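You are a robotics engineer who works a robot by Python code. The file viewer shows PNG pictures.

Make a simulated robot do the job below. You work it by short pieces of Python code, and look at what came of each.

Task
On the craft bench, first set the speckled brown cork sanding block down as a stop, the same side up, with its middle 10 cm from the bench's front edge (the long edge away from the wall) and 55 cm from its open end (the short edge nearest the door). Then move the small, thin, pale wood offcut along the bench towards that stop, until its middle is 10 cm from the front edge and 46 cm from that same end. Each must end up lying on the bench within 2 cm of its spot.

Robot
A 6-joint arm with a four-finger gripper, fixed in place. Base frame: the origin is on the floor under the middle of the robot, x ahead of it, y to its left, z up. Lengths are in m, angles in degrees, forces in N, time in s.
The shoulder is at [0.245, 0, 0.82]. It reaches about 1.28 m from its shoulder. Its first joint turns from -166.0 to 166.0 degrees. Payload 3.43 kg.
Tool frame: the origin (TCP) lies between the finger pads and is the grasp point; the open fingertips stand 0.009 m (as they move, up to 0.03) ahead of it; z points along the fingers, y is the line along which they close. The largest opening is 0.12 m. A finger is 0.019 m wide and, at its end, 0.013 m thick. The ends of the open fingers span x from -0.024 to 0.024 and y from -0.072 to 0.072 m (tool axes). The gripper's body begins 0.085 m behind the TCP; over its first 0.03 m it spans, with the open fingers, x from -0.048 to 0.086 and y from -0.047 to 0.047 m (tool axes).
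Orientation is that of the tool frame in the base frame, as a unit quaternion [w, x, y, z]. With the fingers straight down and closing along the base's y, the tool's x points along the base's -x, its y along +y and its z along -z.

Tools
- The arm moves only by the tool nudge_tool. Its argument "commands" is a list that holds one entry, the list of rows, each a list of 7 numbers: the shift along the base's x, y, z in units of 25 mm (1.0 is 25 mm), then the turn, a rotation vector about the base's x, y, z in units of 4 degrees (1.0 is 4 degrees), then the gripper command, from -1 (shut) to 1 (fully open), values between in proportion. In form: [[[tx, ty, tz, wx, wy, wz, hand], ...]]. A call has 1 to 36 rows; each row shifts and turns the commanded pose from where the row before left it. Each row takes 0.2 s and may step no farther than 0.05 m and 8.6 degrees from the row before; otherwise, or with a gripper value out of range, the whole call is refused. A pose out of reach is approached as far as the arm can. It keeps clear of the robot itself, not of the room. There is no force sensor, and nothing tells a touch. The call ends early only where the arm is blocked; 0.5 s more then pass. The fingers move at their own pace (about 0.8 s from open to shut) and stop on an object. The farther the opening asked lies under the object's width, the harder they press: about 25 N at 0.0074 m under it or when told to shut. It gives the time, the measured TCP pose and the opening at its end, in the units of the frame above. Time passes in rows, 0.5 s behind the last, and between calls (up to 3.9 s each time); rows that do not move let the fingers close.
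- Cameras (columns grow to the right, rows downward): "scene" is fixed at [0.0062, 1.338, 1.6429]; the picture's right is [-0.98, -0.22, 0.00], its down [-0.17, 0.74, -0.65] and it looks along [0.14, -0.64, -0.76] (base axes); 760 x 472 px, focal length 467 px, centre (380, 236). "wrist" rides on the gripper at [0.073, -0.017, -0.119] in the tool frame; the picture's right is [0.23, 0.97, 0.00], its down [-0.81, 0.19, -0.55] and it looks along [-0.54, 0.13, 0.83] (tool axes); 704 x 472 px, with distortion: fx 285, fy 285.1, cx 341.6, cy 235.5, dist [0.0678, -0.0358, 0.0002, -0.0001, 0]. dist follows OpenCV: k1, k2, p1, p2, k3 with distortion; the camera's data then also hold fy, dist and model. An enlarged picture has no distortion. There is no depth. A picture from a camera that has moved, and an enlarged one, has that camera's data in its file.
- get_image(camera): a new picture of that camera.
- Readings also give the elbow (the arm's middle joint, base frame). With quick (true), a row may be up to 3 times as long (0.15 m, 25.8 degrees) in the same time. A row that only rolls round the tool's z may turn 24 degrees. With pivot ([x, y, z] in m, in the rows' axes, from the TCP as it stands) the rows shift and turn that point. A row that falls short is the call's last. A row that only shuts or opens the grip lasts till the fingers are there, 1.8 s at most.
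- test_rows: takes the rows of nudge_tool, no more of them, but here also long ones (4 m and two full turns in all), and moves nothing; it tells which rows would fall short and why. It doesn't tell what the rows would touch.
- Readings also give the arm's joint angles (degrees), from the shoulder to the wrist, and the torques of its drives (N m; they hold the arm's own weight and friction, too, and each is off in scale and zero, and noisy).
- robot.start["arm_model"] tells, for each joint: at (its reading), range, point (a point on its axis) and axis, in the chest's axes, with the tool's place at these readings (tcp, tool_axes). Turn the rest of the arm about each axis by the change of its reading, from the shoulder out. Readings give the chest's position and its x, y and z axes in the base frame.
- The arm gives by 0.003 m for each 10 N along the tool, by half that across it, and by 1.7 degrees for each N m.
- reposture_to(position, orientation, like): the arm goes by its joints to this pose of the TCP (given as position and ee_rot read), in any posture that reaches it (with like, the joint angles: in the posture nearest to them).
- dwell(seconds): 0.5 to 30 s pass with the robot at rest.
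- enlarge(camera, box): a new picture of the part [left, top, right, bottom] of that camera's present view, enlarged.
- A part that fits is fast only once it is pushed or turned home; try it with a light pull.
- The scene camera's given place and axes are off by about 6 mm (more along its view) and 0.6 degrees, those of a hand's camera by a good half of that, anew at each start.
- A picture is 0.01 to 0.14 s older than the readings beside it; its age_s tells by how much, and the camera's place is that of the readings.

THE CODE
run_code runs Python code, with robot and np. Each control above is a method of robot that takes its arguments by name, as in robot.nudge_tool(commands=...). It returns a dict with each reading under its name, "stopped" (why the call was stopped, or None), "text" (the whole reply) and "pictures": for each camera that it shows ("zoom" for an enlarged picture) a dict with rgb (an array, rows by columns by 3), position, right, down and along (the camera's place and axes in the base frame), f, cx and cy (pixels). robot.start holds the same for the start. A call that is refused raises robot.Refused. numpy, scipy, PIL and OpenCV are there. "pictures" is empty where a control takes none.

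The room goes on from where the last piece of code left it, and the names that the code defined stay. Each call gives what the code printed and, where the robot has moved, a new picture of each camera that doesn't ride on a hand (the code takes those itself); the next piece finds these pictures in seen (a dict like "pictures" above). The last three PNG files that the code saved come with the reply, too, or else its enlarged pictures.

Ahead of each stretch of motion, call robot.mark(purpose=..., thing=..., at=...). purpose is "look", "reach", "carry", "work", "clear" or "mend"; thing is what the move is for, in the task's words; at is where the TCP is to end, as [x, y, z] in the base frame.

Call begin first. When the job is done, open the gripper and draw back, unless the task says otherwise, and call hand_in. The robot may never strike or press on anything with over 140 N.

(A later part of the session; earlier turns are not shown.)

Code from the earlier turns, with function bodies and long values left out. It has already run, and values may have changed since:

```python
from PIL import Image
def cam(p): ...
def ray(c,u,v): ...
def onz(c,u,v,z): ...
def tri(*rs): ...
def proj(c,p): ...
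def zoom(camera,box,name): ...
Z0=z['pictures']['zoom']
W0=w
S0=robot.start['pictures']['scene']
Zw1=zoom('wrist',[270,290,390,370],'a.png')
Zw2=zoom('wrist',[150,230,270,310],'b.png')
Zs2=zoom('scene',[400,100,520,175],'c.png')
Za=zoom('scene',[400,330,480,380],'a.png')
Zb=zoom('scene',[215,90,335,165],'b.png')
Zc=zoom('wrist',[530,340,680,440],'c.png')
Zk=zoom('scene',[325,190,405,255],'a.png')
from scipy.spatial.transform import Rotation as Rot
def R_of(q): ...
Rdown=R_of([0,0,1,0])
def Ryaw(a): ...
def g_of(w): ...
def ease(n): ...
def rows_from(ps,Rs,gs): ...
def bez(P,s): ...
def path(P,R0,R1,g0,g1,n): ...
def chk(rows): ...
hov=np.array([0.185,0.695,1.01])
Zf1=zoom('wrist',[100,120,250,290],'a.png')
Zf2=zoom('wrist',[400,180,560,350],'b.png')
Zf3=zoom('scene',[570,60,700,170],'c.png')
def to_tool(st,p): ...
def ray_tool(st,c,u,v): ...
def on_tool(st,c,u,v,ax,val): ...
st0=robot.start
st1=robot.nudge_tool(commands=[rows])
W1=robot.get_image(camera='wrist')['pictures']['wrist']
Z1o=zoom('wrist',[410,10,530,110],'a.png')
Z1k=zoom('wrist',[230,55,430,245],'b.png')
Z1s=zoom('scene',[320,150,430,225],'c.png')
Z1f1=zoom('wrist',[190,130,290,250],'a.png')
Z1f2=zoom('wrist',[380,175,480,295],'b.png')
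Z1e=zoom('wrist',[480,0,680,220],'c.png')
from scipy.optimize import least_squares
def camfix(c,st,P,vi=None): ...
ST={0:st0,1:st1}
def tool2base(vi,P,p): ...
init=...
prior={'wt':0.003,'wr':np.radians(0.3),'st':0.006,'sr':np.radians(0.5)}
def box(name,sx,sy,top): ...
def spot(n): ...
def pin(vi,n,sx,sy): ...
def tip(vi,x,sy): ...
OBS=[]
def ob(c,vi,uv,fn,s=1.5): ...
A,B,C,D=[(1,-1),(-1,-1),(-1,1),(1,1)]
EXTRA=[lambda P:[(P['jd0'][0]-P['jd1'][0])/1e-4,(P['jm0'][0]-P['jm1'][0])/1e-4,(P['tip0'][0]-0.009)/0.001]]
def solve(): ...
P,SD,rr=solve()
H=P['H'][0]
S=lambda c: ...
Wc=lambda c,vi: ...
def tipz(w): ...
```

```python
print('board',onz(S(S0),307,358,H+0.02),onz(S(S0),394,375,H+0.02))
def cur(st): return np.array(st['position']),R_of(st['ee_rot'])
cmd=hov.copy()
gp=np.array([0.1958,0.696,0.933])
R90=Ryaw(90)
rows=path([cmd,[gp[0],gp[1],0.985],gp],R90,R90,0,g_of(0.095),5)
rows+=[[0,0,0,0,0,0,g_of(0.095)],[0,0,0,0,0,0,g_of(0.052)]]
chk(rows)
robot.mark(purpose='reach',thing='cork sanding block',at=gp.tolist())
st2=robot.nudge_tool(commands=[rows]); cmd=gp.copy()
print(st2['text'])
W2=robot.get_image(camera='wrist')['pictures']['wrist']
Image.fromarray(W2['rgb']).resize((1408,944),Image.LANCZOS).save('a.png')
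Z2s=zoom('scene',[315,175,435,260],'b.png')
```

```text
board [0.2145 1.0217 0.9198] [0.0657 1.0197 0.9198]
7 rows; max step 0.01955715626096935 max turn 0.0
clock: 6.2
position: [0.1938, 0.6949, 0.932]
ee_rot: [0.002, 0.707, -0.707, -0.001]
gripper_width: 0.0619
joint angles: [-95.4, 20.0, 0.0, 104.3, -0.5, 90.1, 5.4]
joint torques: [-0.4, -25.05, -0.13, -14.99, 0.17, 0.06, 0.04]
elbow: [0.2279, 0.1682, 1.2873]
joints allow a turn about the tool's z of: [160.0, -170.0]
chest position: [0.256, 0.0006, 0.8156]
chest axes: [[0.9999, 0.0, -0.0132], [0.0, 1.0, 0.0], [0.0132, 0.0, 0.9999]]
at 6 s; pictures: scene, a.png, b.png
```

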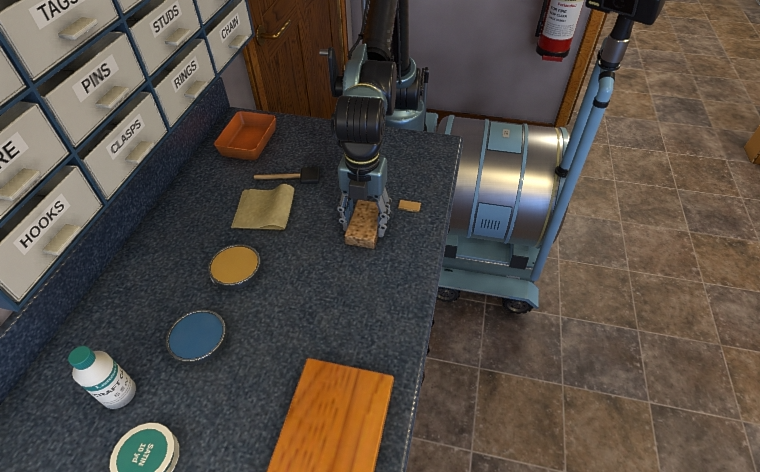

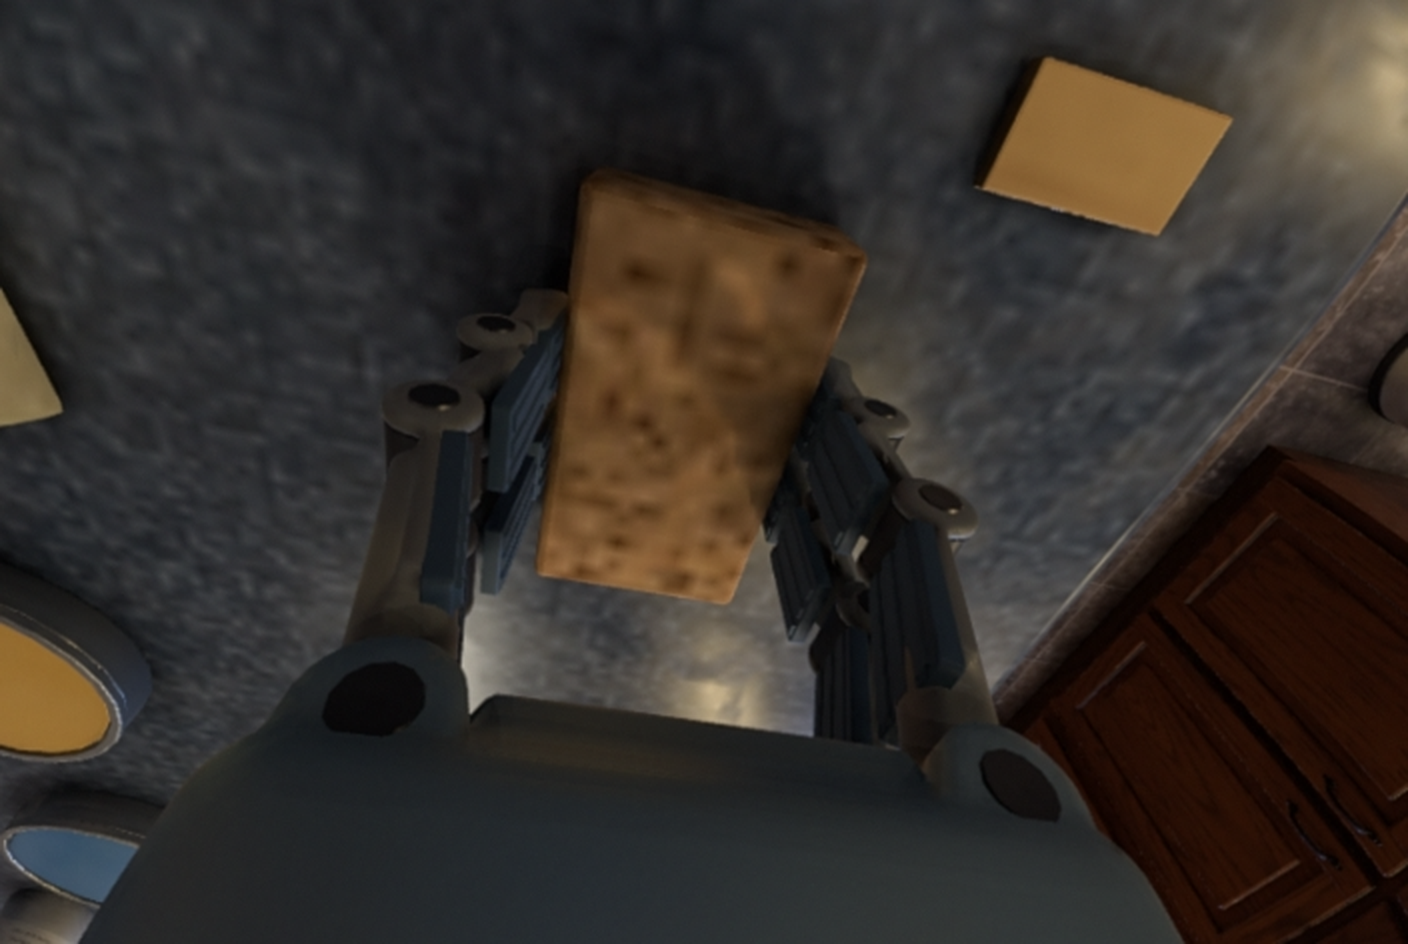

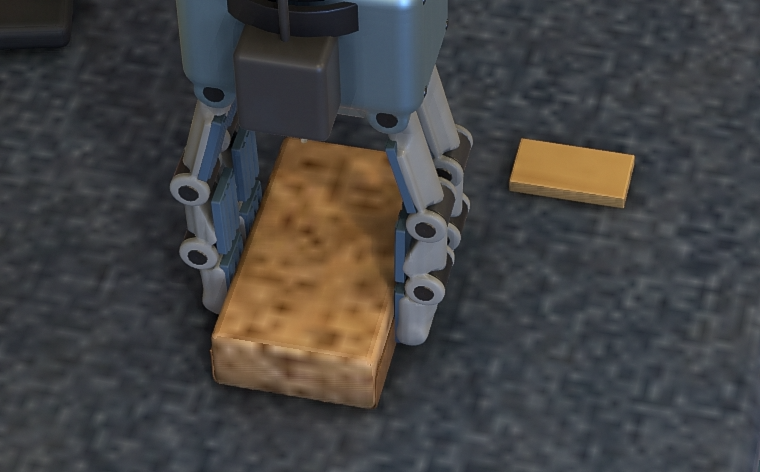

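```python
Z2o=zoom('wrist',[475,15,630,130],'a.png')
Z2k=zoom('wrist',[180,75,500,310],'b.png')
print(cam(W2))
```

```text
{'position': array([0.2109, 0.6242, 1.0538]), 'right': array([-0.9732, -0.2299,  0.0044]), 'down': array([-0.1892,  0.8117,  0.5525]), 'along': array([-0.1306,  0.5369, -0.8334]), 'f': 285.0, 'cx': 341.6, 'cy': 235.5, 'fy': 285.1, 'dist': array([ 0.0678, -0.0358,  0.0002, -0.0001,  0.    ]), 'model': 'radial', 'age_s': 0.051}
at 6 s; pictures: a.png, b.png
```

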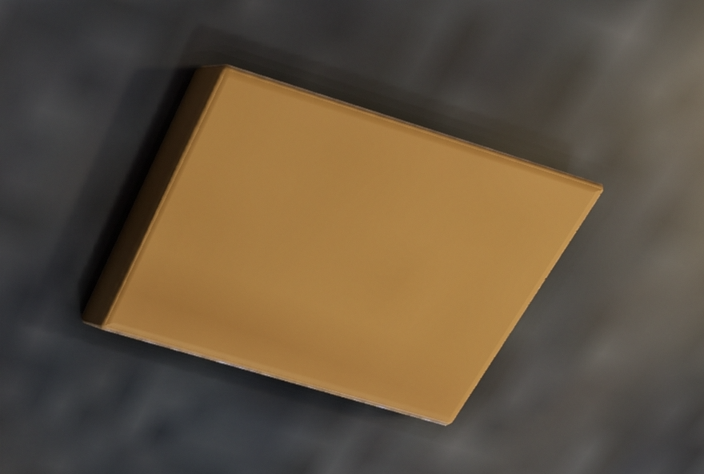

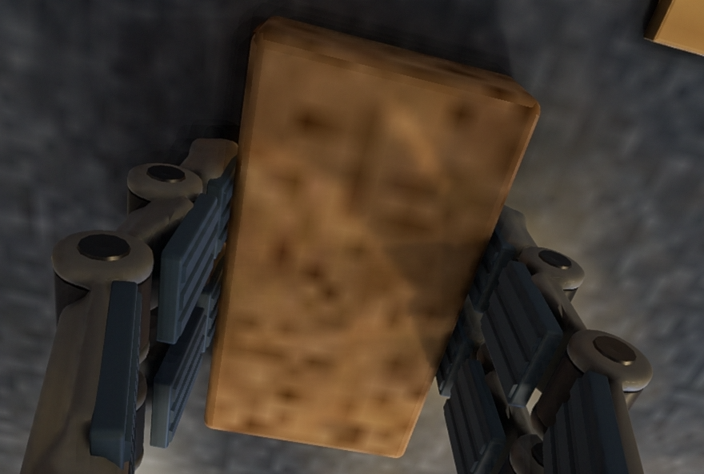

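```python
WV={0:cam(W0),1:cam(W1),2:cam(W2)}
RD={0:st0,1:st1,2:st2}
CM={0:(np.array(st0['position']),Rdown),1:(hov,R90),2:(gp,R90)}
def cmat(c):
    M=np.array([c['right'],c['down'],c['along']]).T; return Rot.from_matrix(M)
def setup():
    global MR,Mt
    MR=Rot.concatenate([CM[i][1].inv()*cmat(WV[i]) for i in WV]).mean()
    Mt=np.mean([CM[i][1].inv().apply(WV[i]['position']-CM[i][0]) for i in WV],axis=0)
    for i in WV:
        Rc=cmat(WV[i])*MR.inv(); pc=WV[i]['position']-Rc.apply(Mt)
        Rm=Rot.concatenate([Rc,R_of(RD[i]['ee_rot']),CM[i][1]]).mean(); pm=(pc+np.array(RD[i]['position'])+CM[i][0])/3
        q=Rm.as_quat(); ST[i]={'position':pm,'ee_rot':[q[3],*q[:3]],'gripper_width':RD[i]['gripper_width']}
        if 'pt%d'%i not in init: init['pt%d'%i]=np.zeros(3);init['pr%d'%i]=np.zeros(3)
        prior['pt%d'%i]=0.0007;prior['pr%d'%i]=np.radians(0.15)
def camfix(c,st,P,vi=None):
    c2=dict(cam(c))
    if st is None:
        dR=Rot.from_rotvec(P['sr'])
        for k in('right','down','along'): c2[k]=dR.apply(np.array(c[k]))
        c2['position']=np.array(c['position'])+P['st']
    else:
        Rt=Rot.from_rotvec(P['pr%d'%vi])*R_of(st['ee_rot'])
        M=(Rt*Rot.from_rotvec(P['wr'])*MR).as_matrix()
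        c2['right'],c2['down'],c2['along']=M.T
        c2['position']=np.array(st['position'])+P['pt%d'%vi]+Rt.apply(Mt+P['wt'])
    return c2
setup(); print(Mt)
for s,t,uv in [(A,1,(227,64)),(B,1,(605,187)),(C,1,(449,427)),(D,1,(102,327)),(A,0,(197,66)),(D,0,(81,320))]: ob(Z2o,2,uv,box('off',*s,t))
init['jd2']=np.array([0.025,0.044,-0.003]);init['jm2']=np.array([0.025,0.045,-0.037]);init['cork2']=P['cork'][:3].copy()
ob(Z2k,2,(165,173),pin(2,'jd2',1,-1));ob(Z2k,2,(555,259),pin(2,'jd2',1,1));ob(Z2s,None,(197,257),pin(2,'jd2',-1,-1));ob(Z2s,None,(424,293),pin(2,'jd2',-1,1))
ob(Z2k,2,(102,246),pin(2,'jm2',1,-1));ob(Z2k,2,(614,349),pin(2,'jm2',1,1));ob(Z2s,None,(187,192),pin(2,'jm2',-1,-1));ob(Z2s,None,(426,229),pin(2,'jm2',-1,1))
ob(W2,2,(186.8,348.8),pin(2,'jb',1,-1),1);ob(W2,2,(509.8,392.3),pin(2,'jb',1,1),1);ob(Z2s,None,(213,94),pin(2,'jb',-1,-1));ob(Z2s,None,(387,120),pin(2,'jb',-1,1))
def box2(name,base,sx,sy,top):
    def f(P): return box('t',sx,sy,top)({'t':np.r_[P[name],P[base][3:]],'H':P['H']})
    return f
for c,vi,L in [(Z2s,None,[(C,1,(377,360)),(D,1,(212,336)),(C,0,(376,409)),(D,0,(214,382))]),
   (Z2k,2,[(A,1,(252,33)),(B,1,(543,103)),(C,1,(402,459)),(D,1,(205,428))])]:
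    for s,t,uv in L: ob(c,vi,uv,box2('cork2','cork',*s,t),3)
EXTRA.append(lambda P:[(P['jd2'][0]-P['jd1'][0])/1e-4,(P['jm2'][0]-P['jm1'][0])/1e-4])
P,SD,rr=solve()
for k in P: print(k,P[k],SD[k])
print(np.round(rr[:2*len(OBS)],1))
H=P['H'][0]
for c,uv in [(Zb,(97,105)),(Zb,(755,187)),(Zs2,(2,179)),(Zs2,(380,227))]: print(onz(S(c),*uv,H))
for c,uv in [(Zs2,(402,255)),(Za,(293,2)),(Z0,(686,470))]: print(onz(S(c),*uv,H-0.005))
for i in ST: print(i,ST[i]['position']+P['pt%d'%i]-CM[i][0])
```

```text
[ 0.0728 -0.0164 -0.1206]
wt [0.0011 0.001  0.0003] [0.0006 0.0002 0.0011]
wr [-0.0023 -0.004  -0.0023] [0.0014 0.0027 0.0013]
st [0.0014 0.0115 0.0026] [0.0032 0.0028 0.0032]
sr [-0.0046 -0.0102  0.0007] [0.0035 0.0025 0.0027]
H [0.8989] [0.0013]
off [ 0.1133  0.613  -0.0003  0.0466  0.0254  0.0055] [0.0006 0.0006 0.0029 0.0002 0.0001 0.0003]
cork [0.1964 0.6962 0.0019 0.0615 0.1081 0.0281] [0.0006 0.0007 0.0056 0.0005 0.0007 0.0006]
k1 [0.1826 0.6465] [0.0007 0.0007]
k2 [0.2131 0.6557] [0.0007 0.0007]
k3 [0.2049 0.7313] [0.0007 0.0008]
k4 [0.2053 0.6914] [0.0007 0.0007]
jd0 [ 0.0248  0.0726 -0.0218] [0.0005 0.0005 0.0013]
jm0 [ 0.0246  0.0734 -0.0559] [0.0005 0.0005 0.0012]
jd1 [ 0.0248  0.0602 -0.0103] [0.0004 0.0003 0.0013]
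jm1 [ 0.0246  0.0611 -0.0442] [0.0005 0.0004 0.0012]
jb [ 0.0247  0.031  -0.0892] [0.0006 0.0002 0.0012]
tip0 [0.009] [0.0009]
tip1 [0.0208] [0.0011]
padx [0.0236 0.0004] [0.0003 0.0003]
pt0 [0.0001 0.0001 0.0002] [0.0007 0.0006 0.0007]
pr0 [ 0.0009 -0.0015 -0.0001] [0.0026 0.0026 0.0021]
pt1 [ 0.0001  0.0001 -0.0006] [0.0005 0.0005 0.0006]
pr1 [-0.0002  0.001  -0.0005] [0.0022 0.0021 0.0021]
pt2 [-0.0003 -0.0003  0.0002] [0.0005 0.0005 0.0006]
pr2 [-0.001   0.001   0.0017] [0.0024 0.0023 0.0024]
jd2 [ 0.0248  0.0435 -0.0028] [0.0004 0.0003 0.0014]
jm2 [ 0.0246  0.0445 -0.0367] [0.0005 0.0003 0.0013]
cork2 [0.1941 0.6957 0.0099] [0.0007 0.0007 0.0064]
[ 0.4 -0.6  0.1 -0.5 -0.5 -0.2  0.  -0.7 -0.3  0.5 -0.2  0.  -0.5 -0.3  0.3 -0.3  1.   0.4 -0.3  0.3 -0.5 -0.2  0.3  0.4  0.3  0.6  0.3  0.1 -0.7 -0.5 -1.
 -0.2  0.2 -0.   0.6  0.   1.9 -1.2 -0.2 -0.9 -0.1  0.9 -0.   0.2 -0.   0.8 -0.2  0.1 -0.5 -0.5 -0.1 -0.4 -0.9 -1.3  0.1 -0.9 -0.2  0.5  1.3  1.2  0.2  0.
 -0.   0.7  0.4  0.1 -0.  -0.  -0.3 -0.1  0.3  0.2 -0.3 -0.3  0.3  0.7 -0.1 -0.4  0.1  0.5  0.3  0.1 -0.3 -0.2 -0.   0.3  0.  -0.2 -0.5  0.  -0.2  0.1  0.9
 -0.2  0.7  0.7  0.1 -0.1  0.3  0.5 -0.  -0.1  0.1 -0.1  0.2  0.1  0.2 -0.4 -0.   0.1  0.  -0.1 -0.2  0.  -0.4  0.   0.   0.3 -0.1 -0.3 -0.2 -0.2 -0.2 -0.1
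  0.4  0.5 -0.3  0.4 -0.1 -0.3 -0.2  0.3 -0.4 -0.1 -0.1 -0.3 -0.8 -0.8 -0.1 -0.5 -0.2  0.7 -0.3  0.3 -0.6 -0.7 -0.2 -0.3  0.2 -0.4  0.  -0.2 -0.4 -0.2  0.3
 -0.2 -0.9 -0.2  0.6  0.4 -1.   0.5  0.3 -0.   0.5 -0.8 -0.8  0.   1.3  0.2 -0.2  0.  -0.1  0.   0.  -0.1 -0.1  0.1 -0.3 -0.  -0.1  0.2  0.3  0.1  0.5  0.6
 -0.3  0.4 -0.  -0.1  0.1 -0.1  0.2 -0.3 -0.3 -0.5 -0.9  0.5 -0.  -0.1 -0.1  0.5  0.9  1.  -0.5 -0.5  0.3  0.4  0.9 -0.3 -0.3 -0.4]
[0.6803 0.3283 0.8989]
[0.3732 0.3269 0.8989]
[0.1914 0.3286 0.8989]
[0.0315 0.3284 0.8989]
[0.0207 0.3386 0.8939]
[0.0194 0.9102 0.8939]
[0.0191 0.7427 0.8939]
0 [ 0.0001 -0.0001  0.0001]
1 [ 0.0005 -0.0005 -0.0006]
2 [-0.0014 -0.0003 -0.    ]
at 6 s; pictures: none, as the robot has not moved
```

```python
pl=np.array([0.1203,0.876,0.9327])
gh=g_of(0.052)
rows=path([cmd,cmd+[0,0,0.055],pl+[0,0,0.06],pl],R90,R90,0,gh,12)
chk(rows); print(np.round(cmd+np.cumsum(np.array(rows)[:,:3],axis=0)*0.025,4))
print(robot.test_rows(commands=[rows])['text'])
robot.mark(purpose='carry',thing='cork sanding block',at=pl.tolist())
st3=robot.nudge_tool(commands=[rows]); cmd=pl.copy()
print(st3['text'])
W3=robot.get_image(camera='wrist')['pictures']['wrist']
Z3k=zoom('wrist',[180,75,500,310],'a.png')
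Z3s=zoom('scene',[325,245,455,345],'b.png')
Image.fromarray(W3['rgb']).resize((1408,944),Image.LANCZOS).save('c.png')
```

```text
12 rows; max step 0.02452989215624487 max turn 0.0
[[0.1956 0.6966 0.9383]
 [0.1927 0.7035 0.951 ]
 [0.1856 0.7202 0.9628]
 [0.1767 0.7416 0.9704]
 [0.1673 0.7639 0.9745]
 [0.1578 0.7865 0.976 ]
 [0.1483 0.8091 0.975 ]
 [0.139  0.8315 0.9712]
 [0.13   0.8529 0.9635]
 [0.1231 0.8692 0.9511]
 [0.1205 0.8755 0.938 ]
 [0.1203 0.876  0.9327]]
every row is in reach
clock: 8.9
position: [0.1177, 0.8775, 0.9333]
ee_rot: [0.002, 0.707, -0.707, -0.001]
gripper_width: 0.0619
joint angles: [-99.2, 44.0, 0.0, 90.0, -0.5, 90.1, 9.2]
joint torques: [0.93, -35.1, -0.24, -16.18, -0.09, 0.29, -0.01]
elbow: [0.1904, 0.3406, 1.1775]
joints allow a turn about the tool's z of: [160.0, -180.0]
chest position: [0.2559, 0.0007, 0.8156]
chest axes: [[0.9999, 0.0, -0.0131], [0.0, 1.0, -0.0001], [0.0131, 0.0001, 0.9999]]
at 9 s; pictures: scene, a.png, b.png, c.png
```

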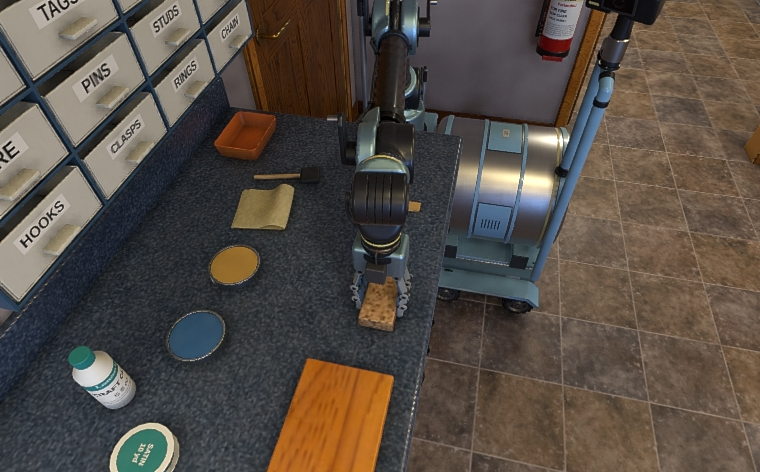

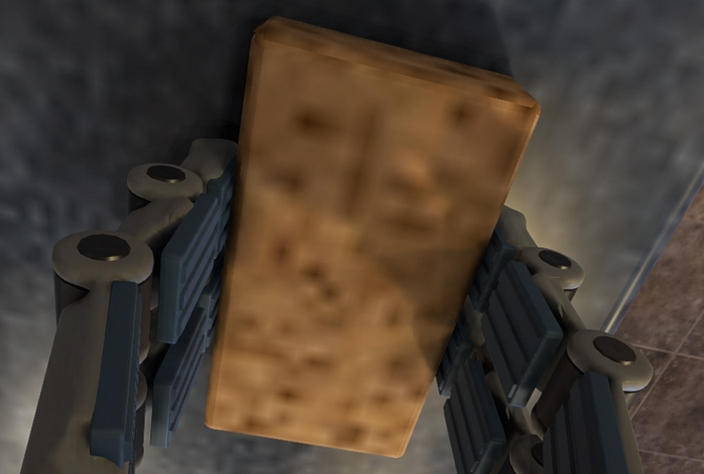

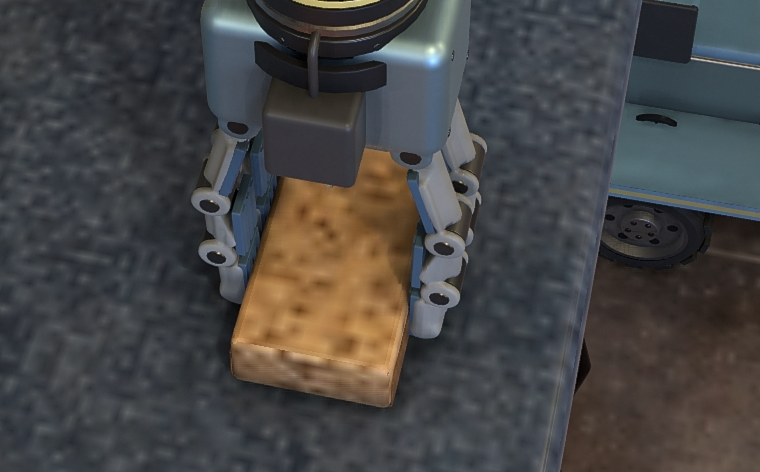

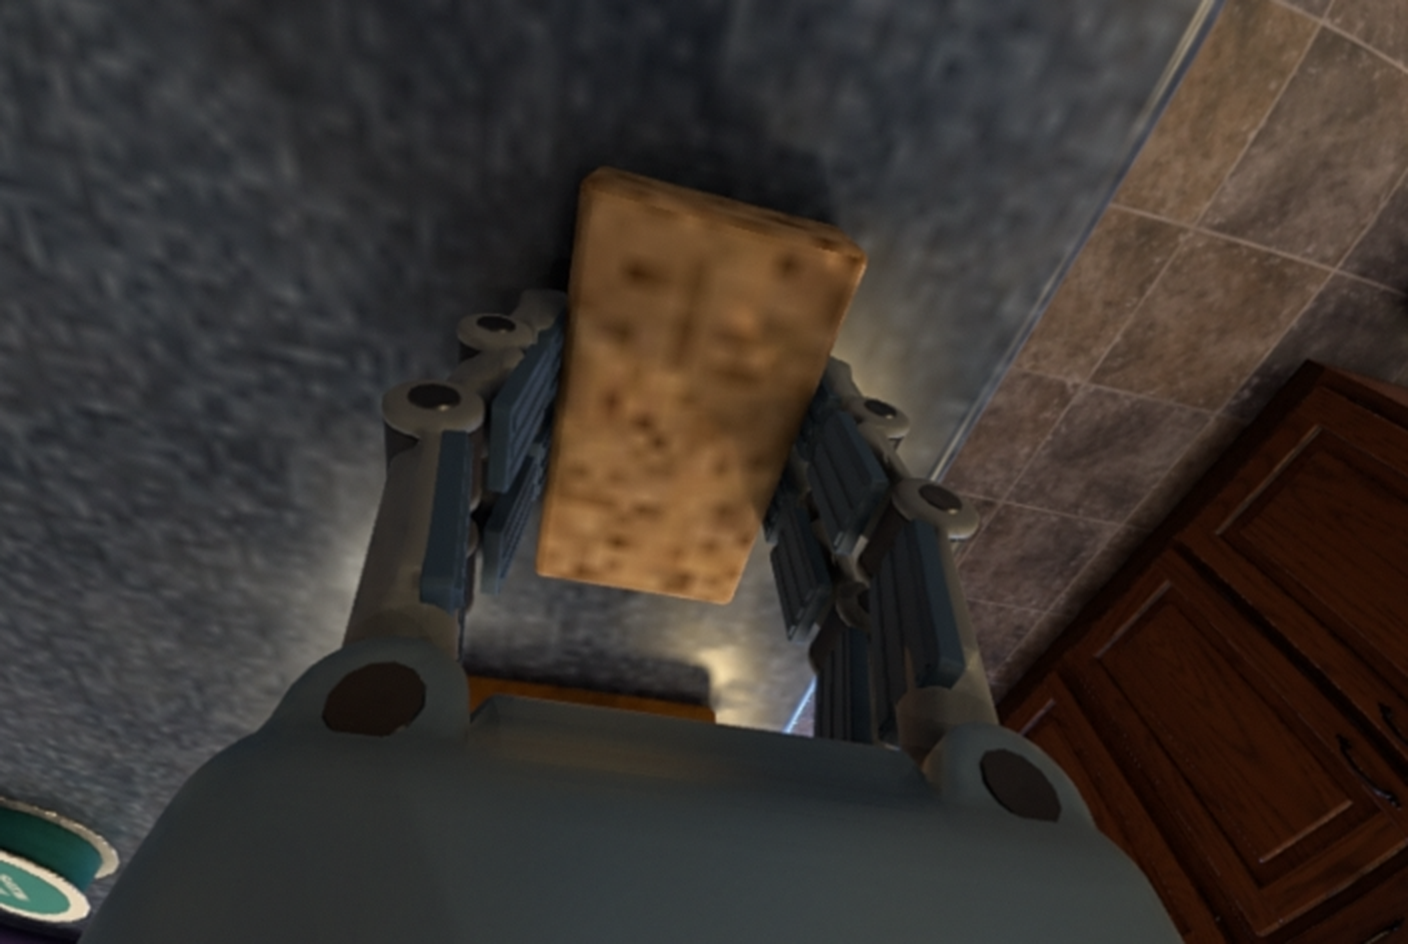

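```python
ps=np.array([0.1135,0.560,0.934])
go=g_of(0.085); gn=g_of(0.02)
arc=path([cmd,cmd+[0,-0.005,0.065],ps+[0,-0.005,0.07],ps],R90,R90,0,go,13)
pts=cmd+np.cumsum(np.array(arc)[:,:3],axis=0)*0.025
for r_,p_ in zip(arc,pts):
    if p_[1]<0.74: r_[6]=gn
print(np.c_[pts,np.array(arc)[:,6]]); chk(arc)
rel=[[0,0,0,0,0,0,go]]
print(robot.test_rows(commands=[rel+arc])['text'])
robot.mark(purpose='clear',thing='cork sanding block',at=pl.tolist())
print(robot.nudge_tool(commands=[rel])['gripper_width'])
robot.mark(purpose='reach',thing='wood offcut',at=ps.tolist())
st4=robot.nudge_tool(commands=[arc]); cmd=ps.copy()
print(st4['text'])
W4=robot.get_image(camera='wrist')['pictures']['wrist']
Image.fromarray(W4['rgb']).resize((1408,944),Image.LANCZOS).save('a.png')
Z4w=zoom('wrist',[230,140,430,300],'b.png')
Z4s=zoom('scene',[360,140,470,225],'c.png')
```

```text
[[ 0.1203  0.8743  0.9394  0.4167]
 [ 0.12    0.8614  0.9538  0.4167]
 [ 0.1195  0.8353  0.9665  0.4167]
 [ 0.1188  0.8024  0.9753  0.4167]
 [ 0.1181  0.7683  0.9806  0.4167]
 [ 0.1173  0.7339  0.9834 -0.6667]
 [ 0.1166  0.6994  0.984  -0.6667]
 [ 0.1158  0.6649  0.9823 -0.6667]
 [ 0.1151  0.6307  0.9779 -0.6667]
 [ 0.1144  0.5976  0.9697 -0.6667]
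 [ 0.1138  0.5717  0.9565 -0.6667]
 [ 0.1135  0.5606  0.9409 -0.6667]
 [ 0.1135  0.56    0.934  -0.6667]]
13 rows; max step 0.03452280731615228 max turn 0.0
every row is in reach
0.0851
clock: 12.8
position: [0.1119, 0.5613, 0.9335]
ee_rot: [-0.002, -0.707, 0.708, 0.0]
gripper_width: 0.0197
joint angles: [-104.8, 6.9, 0.0, 108.0, -0.6, 90.2, 14.9]
joint torques: [-0.29, -17.48, -0.3, -16.37, 0.06, 0.21, -0.07]
elbow: [0.2293, 0.0569, 1.3135]
joints allow a turn about the tool's z of: [150.0, -180.0]
chest position: [0.256, 0.0006, 0.8156]
chest axes: [[0.9999, 0.0, -0.0132], [0.0, 1.0, -0.0001], [0.0132, 0.0001, 0.9999]]
at 13 s; pictures: scene, a.png, b.png, c.png
```

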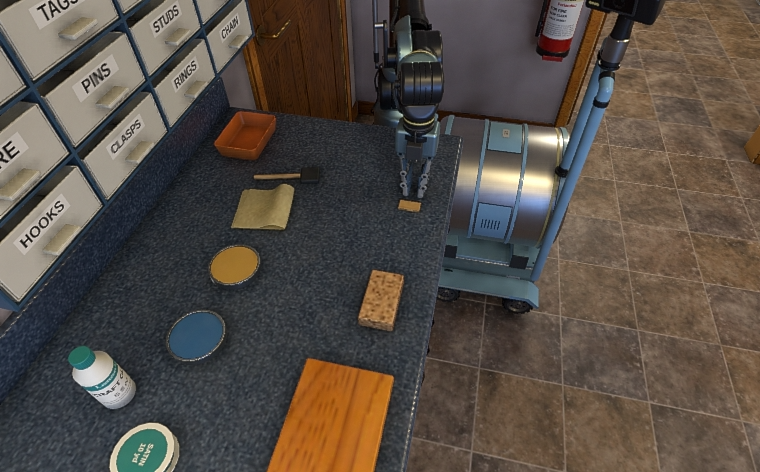

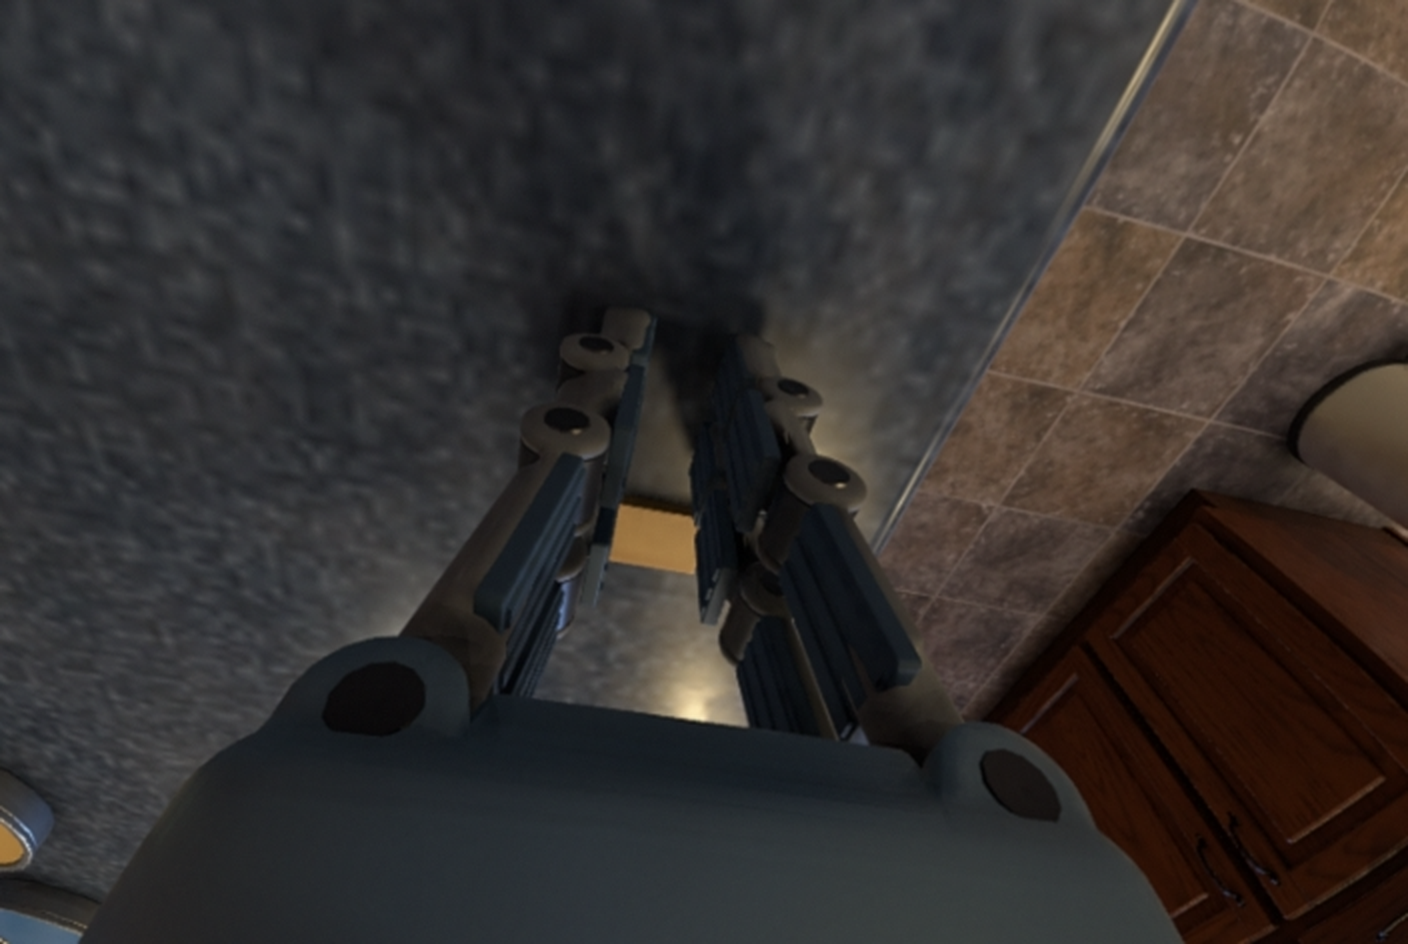

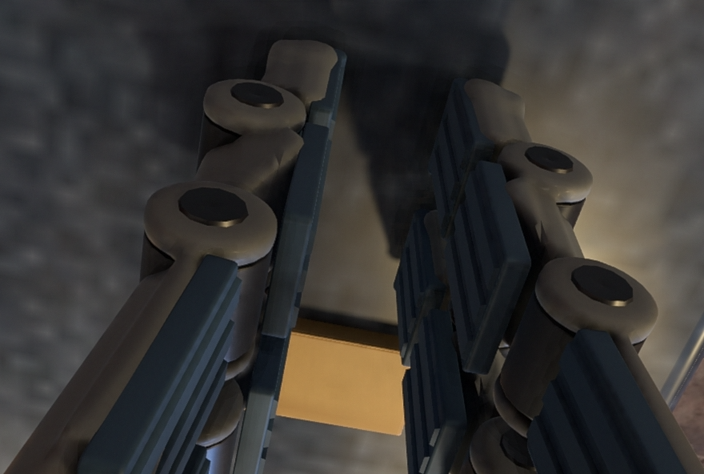

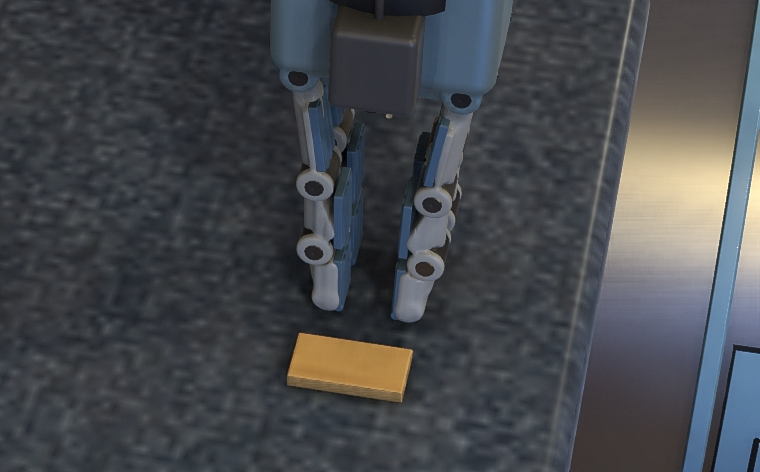

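```python
Z4k=zoom('scene',[335,255,435,345],'a.png')
Z4t=zoom('scene',[385,175,445,218],'b.png')
WV[3]=cam(W3);RD[3]=st3;CM[3]=(pl,R90);WV[4]=cam(W4);RD[4]=st4;CM[4]=(ps,R90)
setup()
ob(Z3k,3,(165,173),pin(3,'jd2',1,-1));ob(Z3k,3,(555,259),pin(3,'jd2',1,1));ob(Z3s,None,(215,257),pin(3,'jd2',-1,-1));ob(Z3s,None,(439,298),pin(3,'jd2',-1,1))
ob(Z3s,None,(208,206),pin(3,'jm2',-1,-1));ob(Z3s,None,(444,250),pin(3,'jm2',-1,1));ob(Z3s,None,(237,127),pin(3,'jb',-1,-1));ob(Z3s,None,(410,158),pin(3,'jb',-1,1))
init['jd4']=np.array([0.025,0.022,-0.002]);init['jm4']=np.array([0.025,0.023,-0.036]);init['tip4']=np.array([0.029])
ob(Z4w,4,(256,94),pin(4,'jd4',1,-1));ob(Z4w,4,(548,158),pin(4,'jd4',1,1));ob(Z4s,None,(314,252),pin(4,'jd4',-1,-1));ob(Z4s,None,(425,268),pin(4,'jd4',-1,1))
ob(Z4w,4,(213,204),pin(4,'jm4',1,-1));ob(Z4w,4,(602,284),pin(4,'jm4',1,1));ob(Z4s,None,(314,187),pin(4,'jm4',-1,-1));ob(Z4s,None,(432,204),pin(4,'jm4',-1,1))
ob(Z4s,None,(297,78),pin(4,'jb',-1,-1));ob(Z4s,None,(461,100),pin(4,'jb',-1,1))
ob(Z4w,4,(347,53),tip(4,0.024,-1),3);ob(Z4w,4,(455,78),tip(4,0.024,1),3);ob(Z4s,None,(342,311),tip(4,-0.024,-1),2);ob(Z4s,None,(391,319),tip(4,-0.024,1),2)
for s,t,uv in [(A,1,(299,333)),(B,1,(413,350)),(C,1,(403,392)),(D,1,(288,375)),(C,0,(402,402)),(D,0,(287,385))]: ob(Z4s,None,uv,box('off',*s,t))
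def lineob(c,vi,uvs,f1,f2,s=1.5):
    c=cam(c)
    def e(P):
        cc=camfix(c,None if vi is None else ST[vi],P,vi); a=proj(cc,f1(P)); b=proj(cc,f2(P)); n=np.array([-(b-a)[1],(b-a)[0]]); n/=np.linalg.norm(n)
        return [n@(np.array(uv)-a)/s for uv in uvs]
    EXTRA.append(e)
lineob(Z4w,4,[(298,319),(399,337)],box('off',*A,0),box('off',*B,0))
lineob(Z4w,4,[(292,331),(401,351)],box('off',*A,1),box('off',*B,1))
lineob(Z4w,4,[(277,415),(403,436)],box('off',*D,1),box('off',*C,1))
EXTRA.append(lambda P:[(P['jd4'][0]-P['jd1'][0])/1e-4,(P['jm4'][0]-P['jm1'][0])/1e-4,((P['tip4'][0]-P['jd4'][2])-(P['tip1'][0]-P['jd1'][2]))/3e-4,((P['tip0'][0]-P['jd0'][2])-(P['tip1'][0]-P['jd1'][2]))/3e-4])
for k in P: init[k]=P[k].copy()
P,SD,rr=solve()
for k in P: print(k,P[k],SD[k])
print(np.round(rr[-110:],1))
H=P['H'][0]
for x in (0.024,-0.024):
  for sy in(-1,1): print('tip',tip(4,x,sy)(P),'above bench',tip(4,x,sy)(P)[2]-H)
for i in ST: print(i,ST[i]['position']+P['pt%d'%i]-CM[i][0], np.degrees((Rot.from_rotvec(P['pr%d'%i])*R_of(ST[i]['ee_rot'])*CM[i][1].inv()).as_rotvec()))
for c,uv in [(Zb,(97,105)),(Zb,(755,187)),(Zs2,(2,179)),(Zs2,(380,227))]: print(onz(S(c),*uv,H))
for c,uv in [(Zs2,(402,255)),(Za,(293,2)),(Z0,(686,470))]: print(onz(S(c),*uv,H-0.005))
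```

```text
wt [ 0.0014  0.0005 -0.    ] [0.0005 0.0002 0.0011]
wr [-0.0032 -0.0049 -0.0025] [0.0012 0.0025 0.0012]
st [0.0023 0.0108 0.0019] [0.0023 0.0021 0.0029]
sr [-0.0048 -0.0103  0.0002] [0.0028 0.002  0.002 ]
H [0.8994] [0.0012]
off [0.1137 0.6131 0.0002 0.0466 0.0253 0.0053] [0.0005 0.0005 0.0027 0.0002 0.0001 0.0002]
cork [0.1967 0.6962 0.0016 0.0614 0.108  0.028 ] [0.0005 0.0006 0.0055 0.0005 0.0006 0.0005]
k1 [0.183  0.6466] [0.0006 0.0006]
k2 [0.2134 0.6558] [0.0006 0.0007]
k3 [0.2052 0.7313] [0.0006 0.0008]
k4 [0.2056 0.6914] [0.0006 0.0007]
jd0 [ 0.0248  0.0725 -0.0219] [0.0004 0.0004 0.0011]
jm0 [ 0.0247  0.0732 -0.056 ] [0.0004 0.0004 0.0011]
jd1 [ 0.0248  0.0601 -0.0104] [0.0004 0.0003 0.0012]
jm1 [ 0.0247  0.061  -0.0443] [0.0004 0.0003 0.0011]
jb [ 0.0248  0.0311 -0.0891] [0.0005 0.0002 0.0011]
tip0 [0.0091] [0.0009]
tip1 [0.0206] [0.001]
padx [0.0236 0.0003] [0.0003 0.0002]
pt0 [0.0005 0.0001 0.    ] [0.0008 0.0006 0.0006]
pr0 [ 0.001  -0.0014  0.0001] [0.0026 0.0024 0.002 ]
pt1 [ 0.0003  0.0002 -0.0005] [0.0004 0.0004 0.0006]
pr1 [-0.0001  0.0009 -0.0007] [0.0021 0.002  0.002 ]
pt2 [-0.0001 -0.0002  0.0004] [0.0004 0.0004 0.0005]
pr2 [-0.0004  0.001   0.0013] [0.0022 0.0023 0.0022]
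jd2 [ 0.0248  0.0435 -0.003 ] [0.0004 0.0002 0.0012]
jm2 [ 0.0247  0.0444 -0.0368] [0.0004 0.0003 0.0012]
cork2 [0.1944 0.6957 0.0096] [0.0006 0.0006 0.0063]
pt3 [-0.0002  0.0002 -0.0001] [0.0005 0.0006 0.0007]
pr3 [-0.0004 -0.0002  0.    ] [0.0025 0.0024 0.0025]
pt4 [-0.0005 -0.0004  0.0001] [0.0005 0.0005 0.0005]
pr4 [-0.      0.0005  0.    ] [0.0025 0.0024 0.0025]
jd4 [ 0.0248  0.0225 -0.0018] [0.0004 0.0002 0.0012]
jm4 [ 0.0247  0.0234 -0.0357] [0.0004 0.0002 0.0012]
tip4 [0.0292] [0.0011]
[ 0.   0.2  0.1 -0.3  0.5  0.2 -0.2 -0.3 -0.9  0.1  0.2 -0.  -0.2  0.3  0.1  0.3  0.3 -0.2  0.2 -0.3  0.3 -0.4  0.7 -0.3 -0.3 -0.1  0.5 -0.1  0.3  0.5 -0.3
 -0.  -0.3 -0.7 -0.6 -0.2 -0.6 -0.2 -0.2 -0.2 -0.6  0.4 -0.6 -0.2 -0.6 -0.5  0.6 -0.3  0.2 -0.3  0.2  0.1 -0.2  0.5  0.2 -0.  -0.6 -0.9 -0.5  0.4  1.8  0.3
 -0.6 -1.2  0.   0.7  0.2  0.1  0.4 -0.5  0.   0.5  0.2 -0.7 -0.   0.3 -0.3 -0.2 -0.3  0.5 -0.2  0.4  0.5 -0.3  0.3 -0.2 -0.1 -0.1  0.  -0.8 -0.6  0.2 -0.
  0.2  0.   0.1  0.1  0.1 -0.  -0.1  0.9  0.4 -0.1 -0.1 -0.3 -0.5 -0.   0.2 -0.  -0.1]
tip [0.1226 0.5367 0.9042] above bench 0.004809214288309049
tip [0.1022 0.5367 0.9043] above bench 0.004829024464677256
tip [0.1226 0.5839 0.9042] above bench 0.0047721068953694434
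tip [0.1022 0.5839 0.9042] above bench 0.004791917071737761
0 [ 0.0004 -0.0002  0.    ] [ 0.0197 -0.0875 -0.0008]
1 [ 0.0008 -0.0005 -0.0004] [-0.0644  0.1786 -0.0561]
2 [-0.0011 -0.0003  0.0003] [-0.0437  0.1667  0.0883]
3 [-0.0014  0.0007  0.0001] [-0.0437  0.0571  0.003 ]
4 [-0.001   0.0003 -0.0005] [-0.0451  0.0557 -0.0204]
[0.6798 0.3286 0.8994]
[0.3731 0.3274 0.8994]
[0.1915 0.3292 0.8994]
[0.0319 0.3291 0.8994]
[0.0211 0.3393 0.8944]
[0.0201 0.91   0.8944]
[0.0197 0.7428 0.8944]
at 13 s; pictures: a.png, b.png
```

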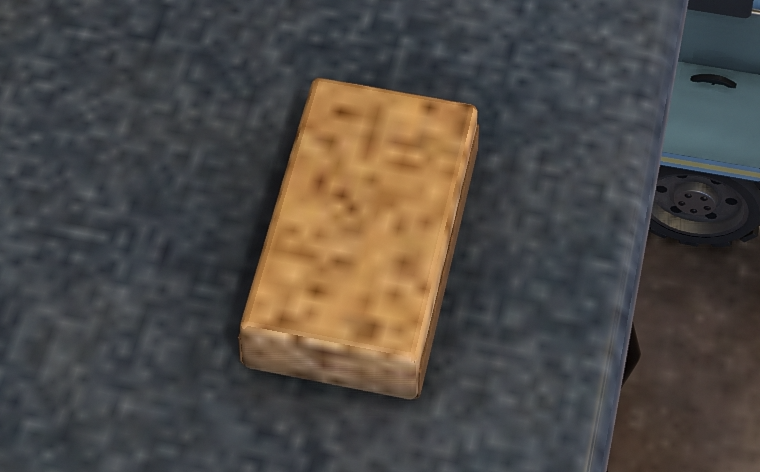

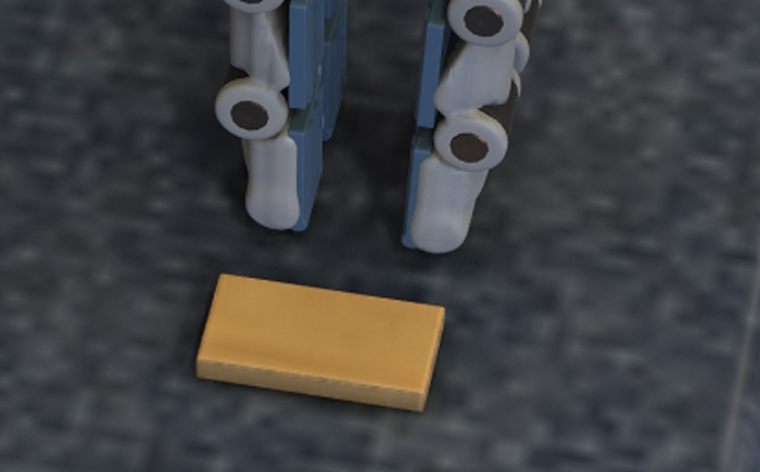

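```python
cs=np.array([onz(S(Z4k),*uv,H+0.028) for uv in [(313,78),(479,104),(419,360),(240,326)]]); print('cork',cs.mean(0))
pe=np.array([0.1208,0.750,0.9308])
a=np.array([0.1143,0.566,0.9315]); b=np.array([0.1146,0.574,0.9308])
n=11
v=np.array([0.6,0.85,1,1,1,1,1,1,0.85,0.55,0.22]); s=np.cumsum(v)/v.sum()
pp=[cmd,a,b]+[b+(pe-b)*x for x in s]
rows=rows_from(pp,[R90]*len(pp),[gn]*len(pp)); chk(rows)
print(robot.test_rows(commands=[rows])['text'])
robot.mark(purpose='work',thing='wood offcut',at=pe.tolist())
st5=robot.nudge_tool(commands=[rows]); cmd=pe.copy()
print(st5['text'])
W5=robot.get_image(camera='wrist')['pictures']['wrist']
Z5w=zoom('wrist',[230,140,430,300],'b.png')
Z5s=zoom('scene',[335,215,455,335],'c.png')
Z5t=zoom('scene',[365,235,425,280],'a.png')
```

```text
cork [0.1183 0.8769 0.9274]
13 rows; max step 0.019416667109903127 max turn 0.0
every row is in reach
clock: 15.8
position: [0.1195, 0.7499, 0.9306]
ee_rot: [-0.002, -0.707, 0.708, 0.0]
gripper_width: 0.0197
joint angles: [-100.6, 27.6, 0.0, 101.2, -0.6, 90.3, 10.7]
joint torques: [-1.18, -28.9, -0.6, -15.92, 0.07, 0.03, 0.05]
elbow: [0.2036, 0.2261, 1.2616]
joints allow a turn about the tool's z of: [160.0, -180.0]
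chest position: [0.256, 0.0007, 0.8156]
chest axes: [[0.9999, 0.0, -0.0132], [0.0, 1.0, -0.0001], [0.0132, 0.0001, 0.9999]]
at 16 s; pictures: scene, b.png, c.png, a.png
```

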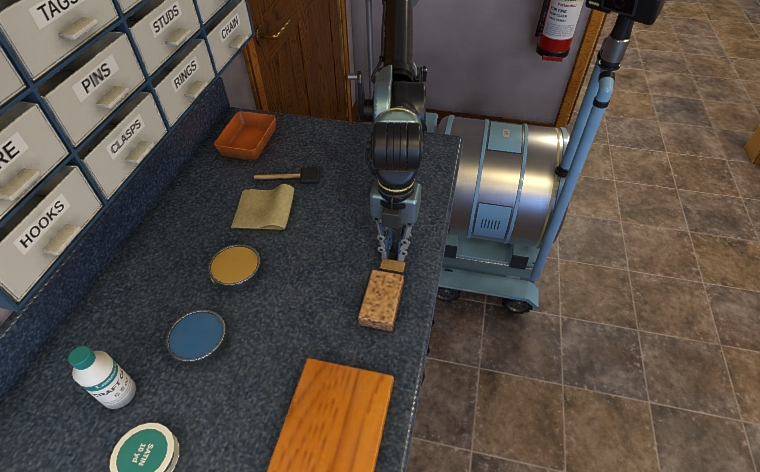

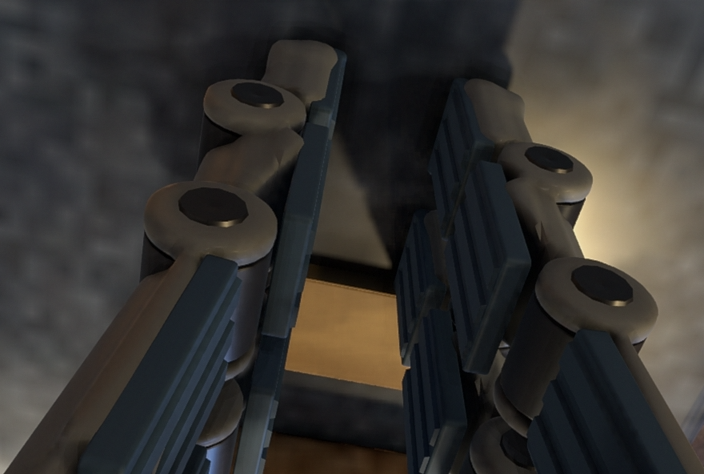

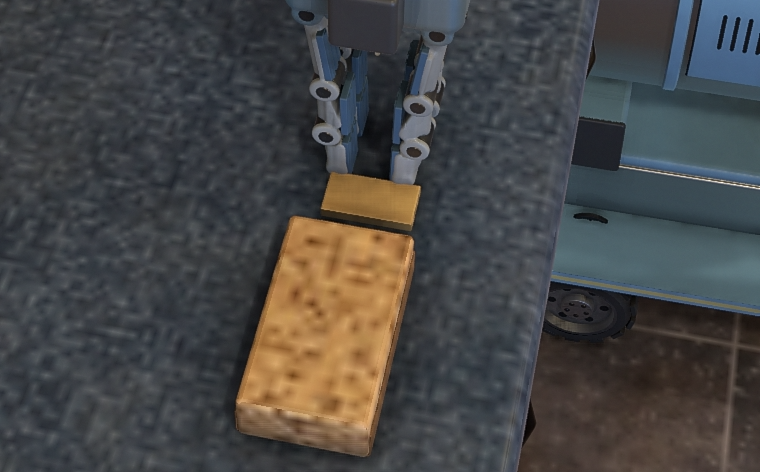

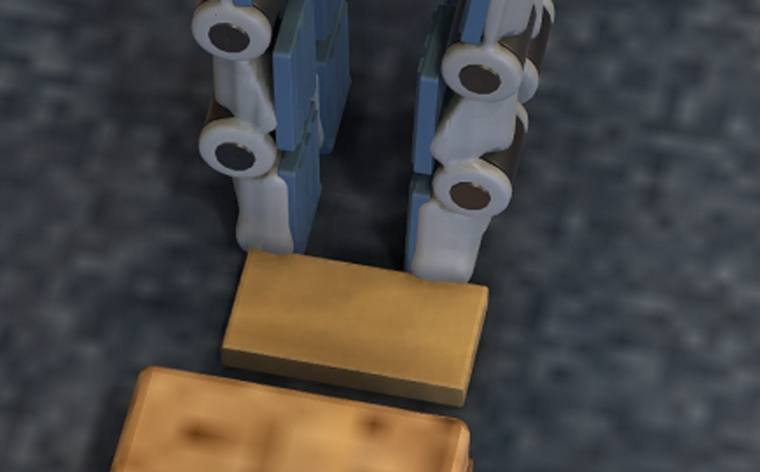

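```python
os_=np.array([onz(S(Z5t),*uv,H+0.0053) for uv in [(247,249),(488,286),(465,391),(222,348)]]); print(os_, os_.mean(0))
cs=np.array([onz(S(Z5s),*uv,H+0.028) for uv in [(290,215),(415,235),(372,426),(236,402)]]); print(cs.mean(0))
for n_,m in (('offcut',os_.mean(0)),('cork',cs.mean(0))): print(n_,'from front',m[0]-0.020,'from end',m[1]-0.327)
```

```text
[[0.1402 0.7752 0.9047]
 [0.0932 0.7742 0.9047]
 [0.0927 0.7997 0.9047]
 [0.1396 0.7996 0.9047]] [0.1164 0.7872 0.9047]
[0.1181 0.8766 0.9274]
offcut from front 0.0964426769581527 from end 0.46018836355361953
cork from front 0.09810688372870909 from end 0.5495855386886532
at 16 s; pictures: none, as the robot has not moved
```

```python
pf=np.array([0.1208,0.68,1.06])
rows=path([cmd,cmd+[0,-0.04,0.025],pf],R90,R90,0,1.0,7)
for r_ in rows[:2]: r_[6]=gn
chk(rows)
robot.mark(purpose='clear',thing='wood offcut',at=pf.tolist())
st6=robot.nudge_tool(commands=[rows]); cmd=pf.copy()
print(st6['text'])
W6=robot.get_image(camera='wrist')['pictures']['wrist']
Image.fromarray(W6['rgb']).resize((1408,944),Image.LANCZOS).save('a.png')
Z6s=zoom('scene',[335,215,455,335],'c.png')
```

```text
7 rows; max step 0.027045526817823247 max turn 0.0
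clock: 17.6
position: [0.1198, 0.6789, 1.0612]
ee_rot: [-0.001, -0.706, 0.708, 0.003]
gripper_width: 0.1195
joint angles: [-101.8, 17.6, 0.0, 88.6, -0.5, 89.9, 11.8]
joint torques: [-0.72, -24.1, -0.23, -16.53, 0.09, 0.14, 0.01]
elbow: [0.2154, 0.1462, 1.2946]
joints allow a turn about the tool's z of: [160.0, -180.0]
chest position: [0.256, 0.0007, 0.8156]
chest axes: [[0.9999, 0.0, -0.0132], [0.0, 1.0, -0.0001], [0.0132, 0.0001, 0.9999]]
at 18 s; pictures: scene, a.png, c.png
```

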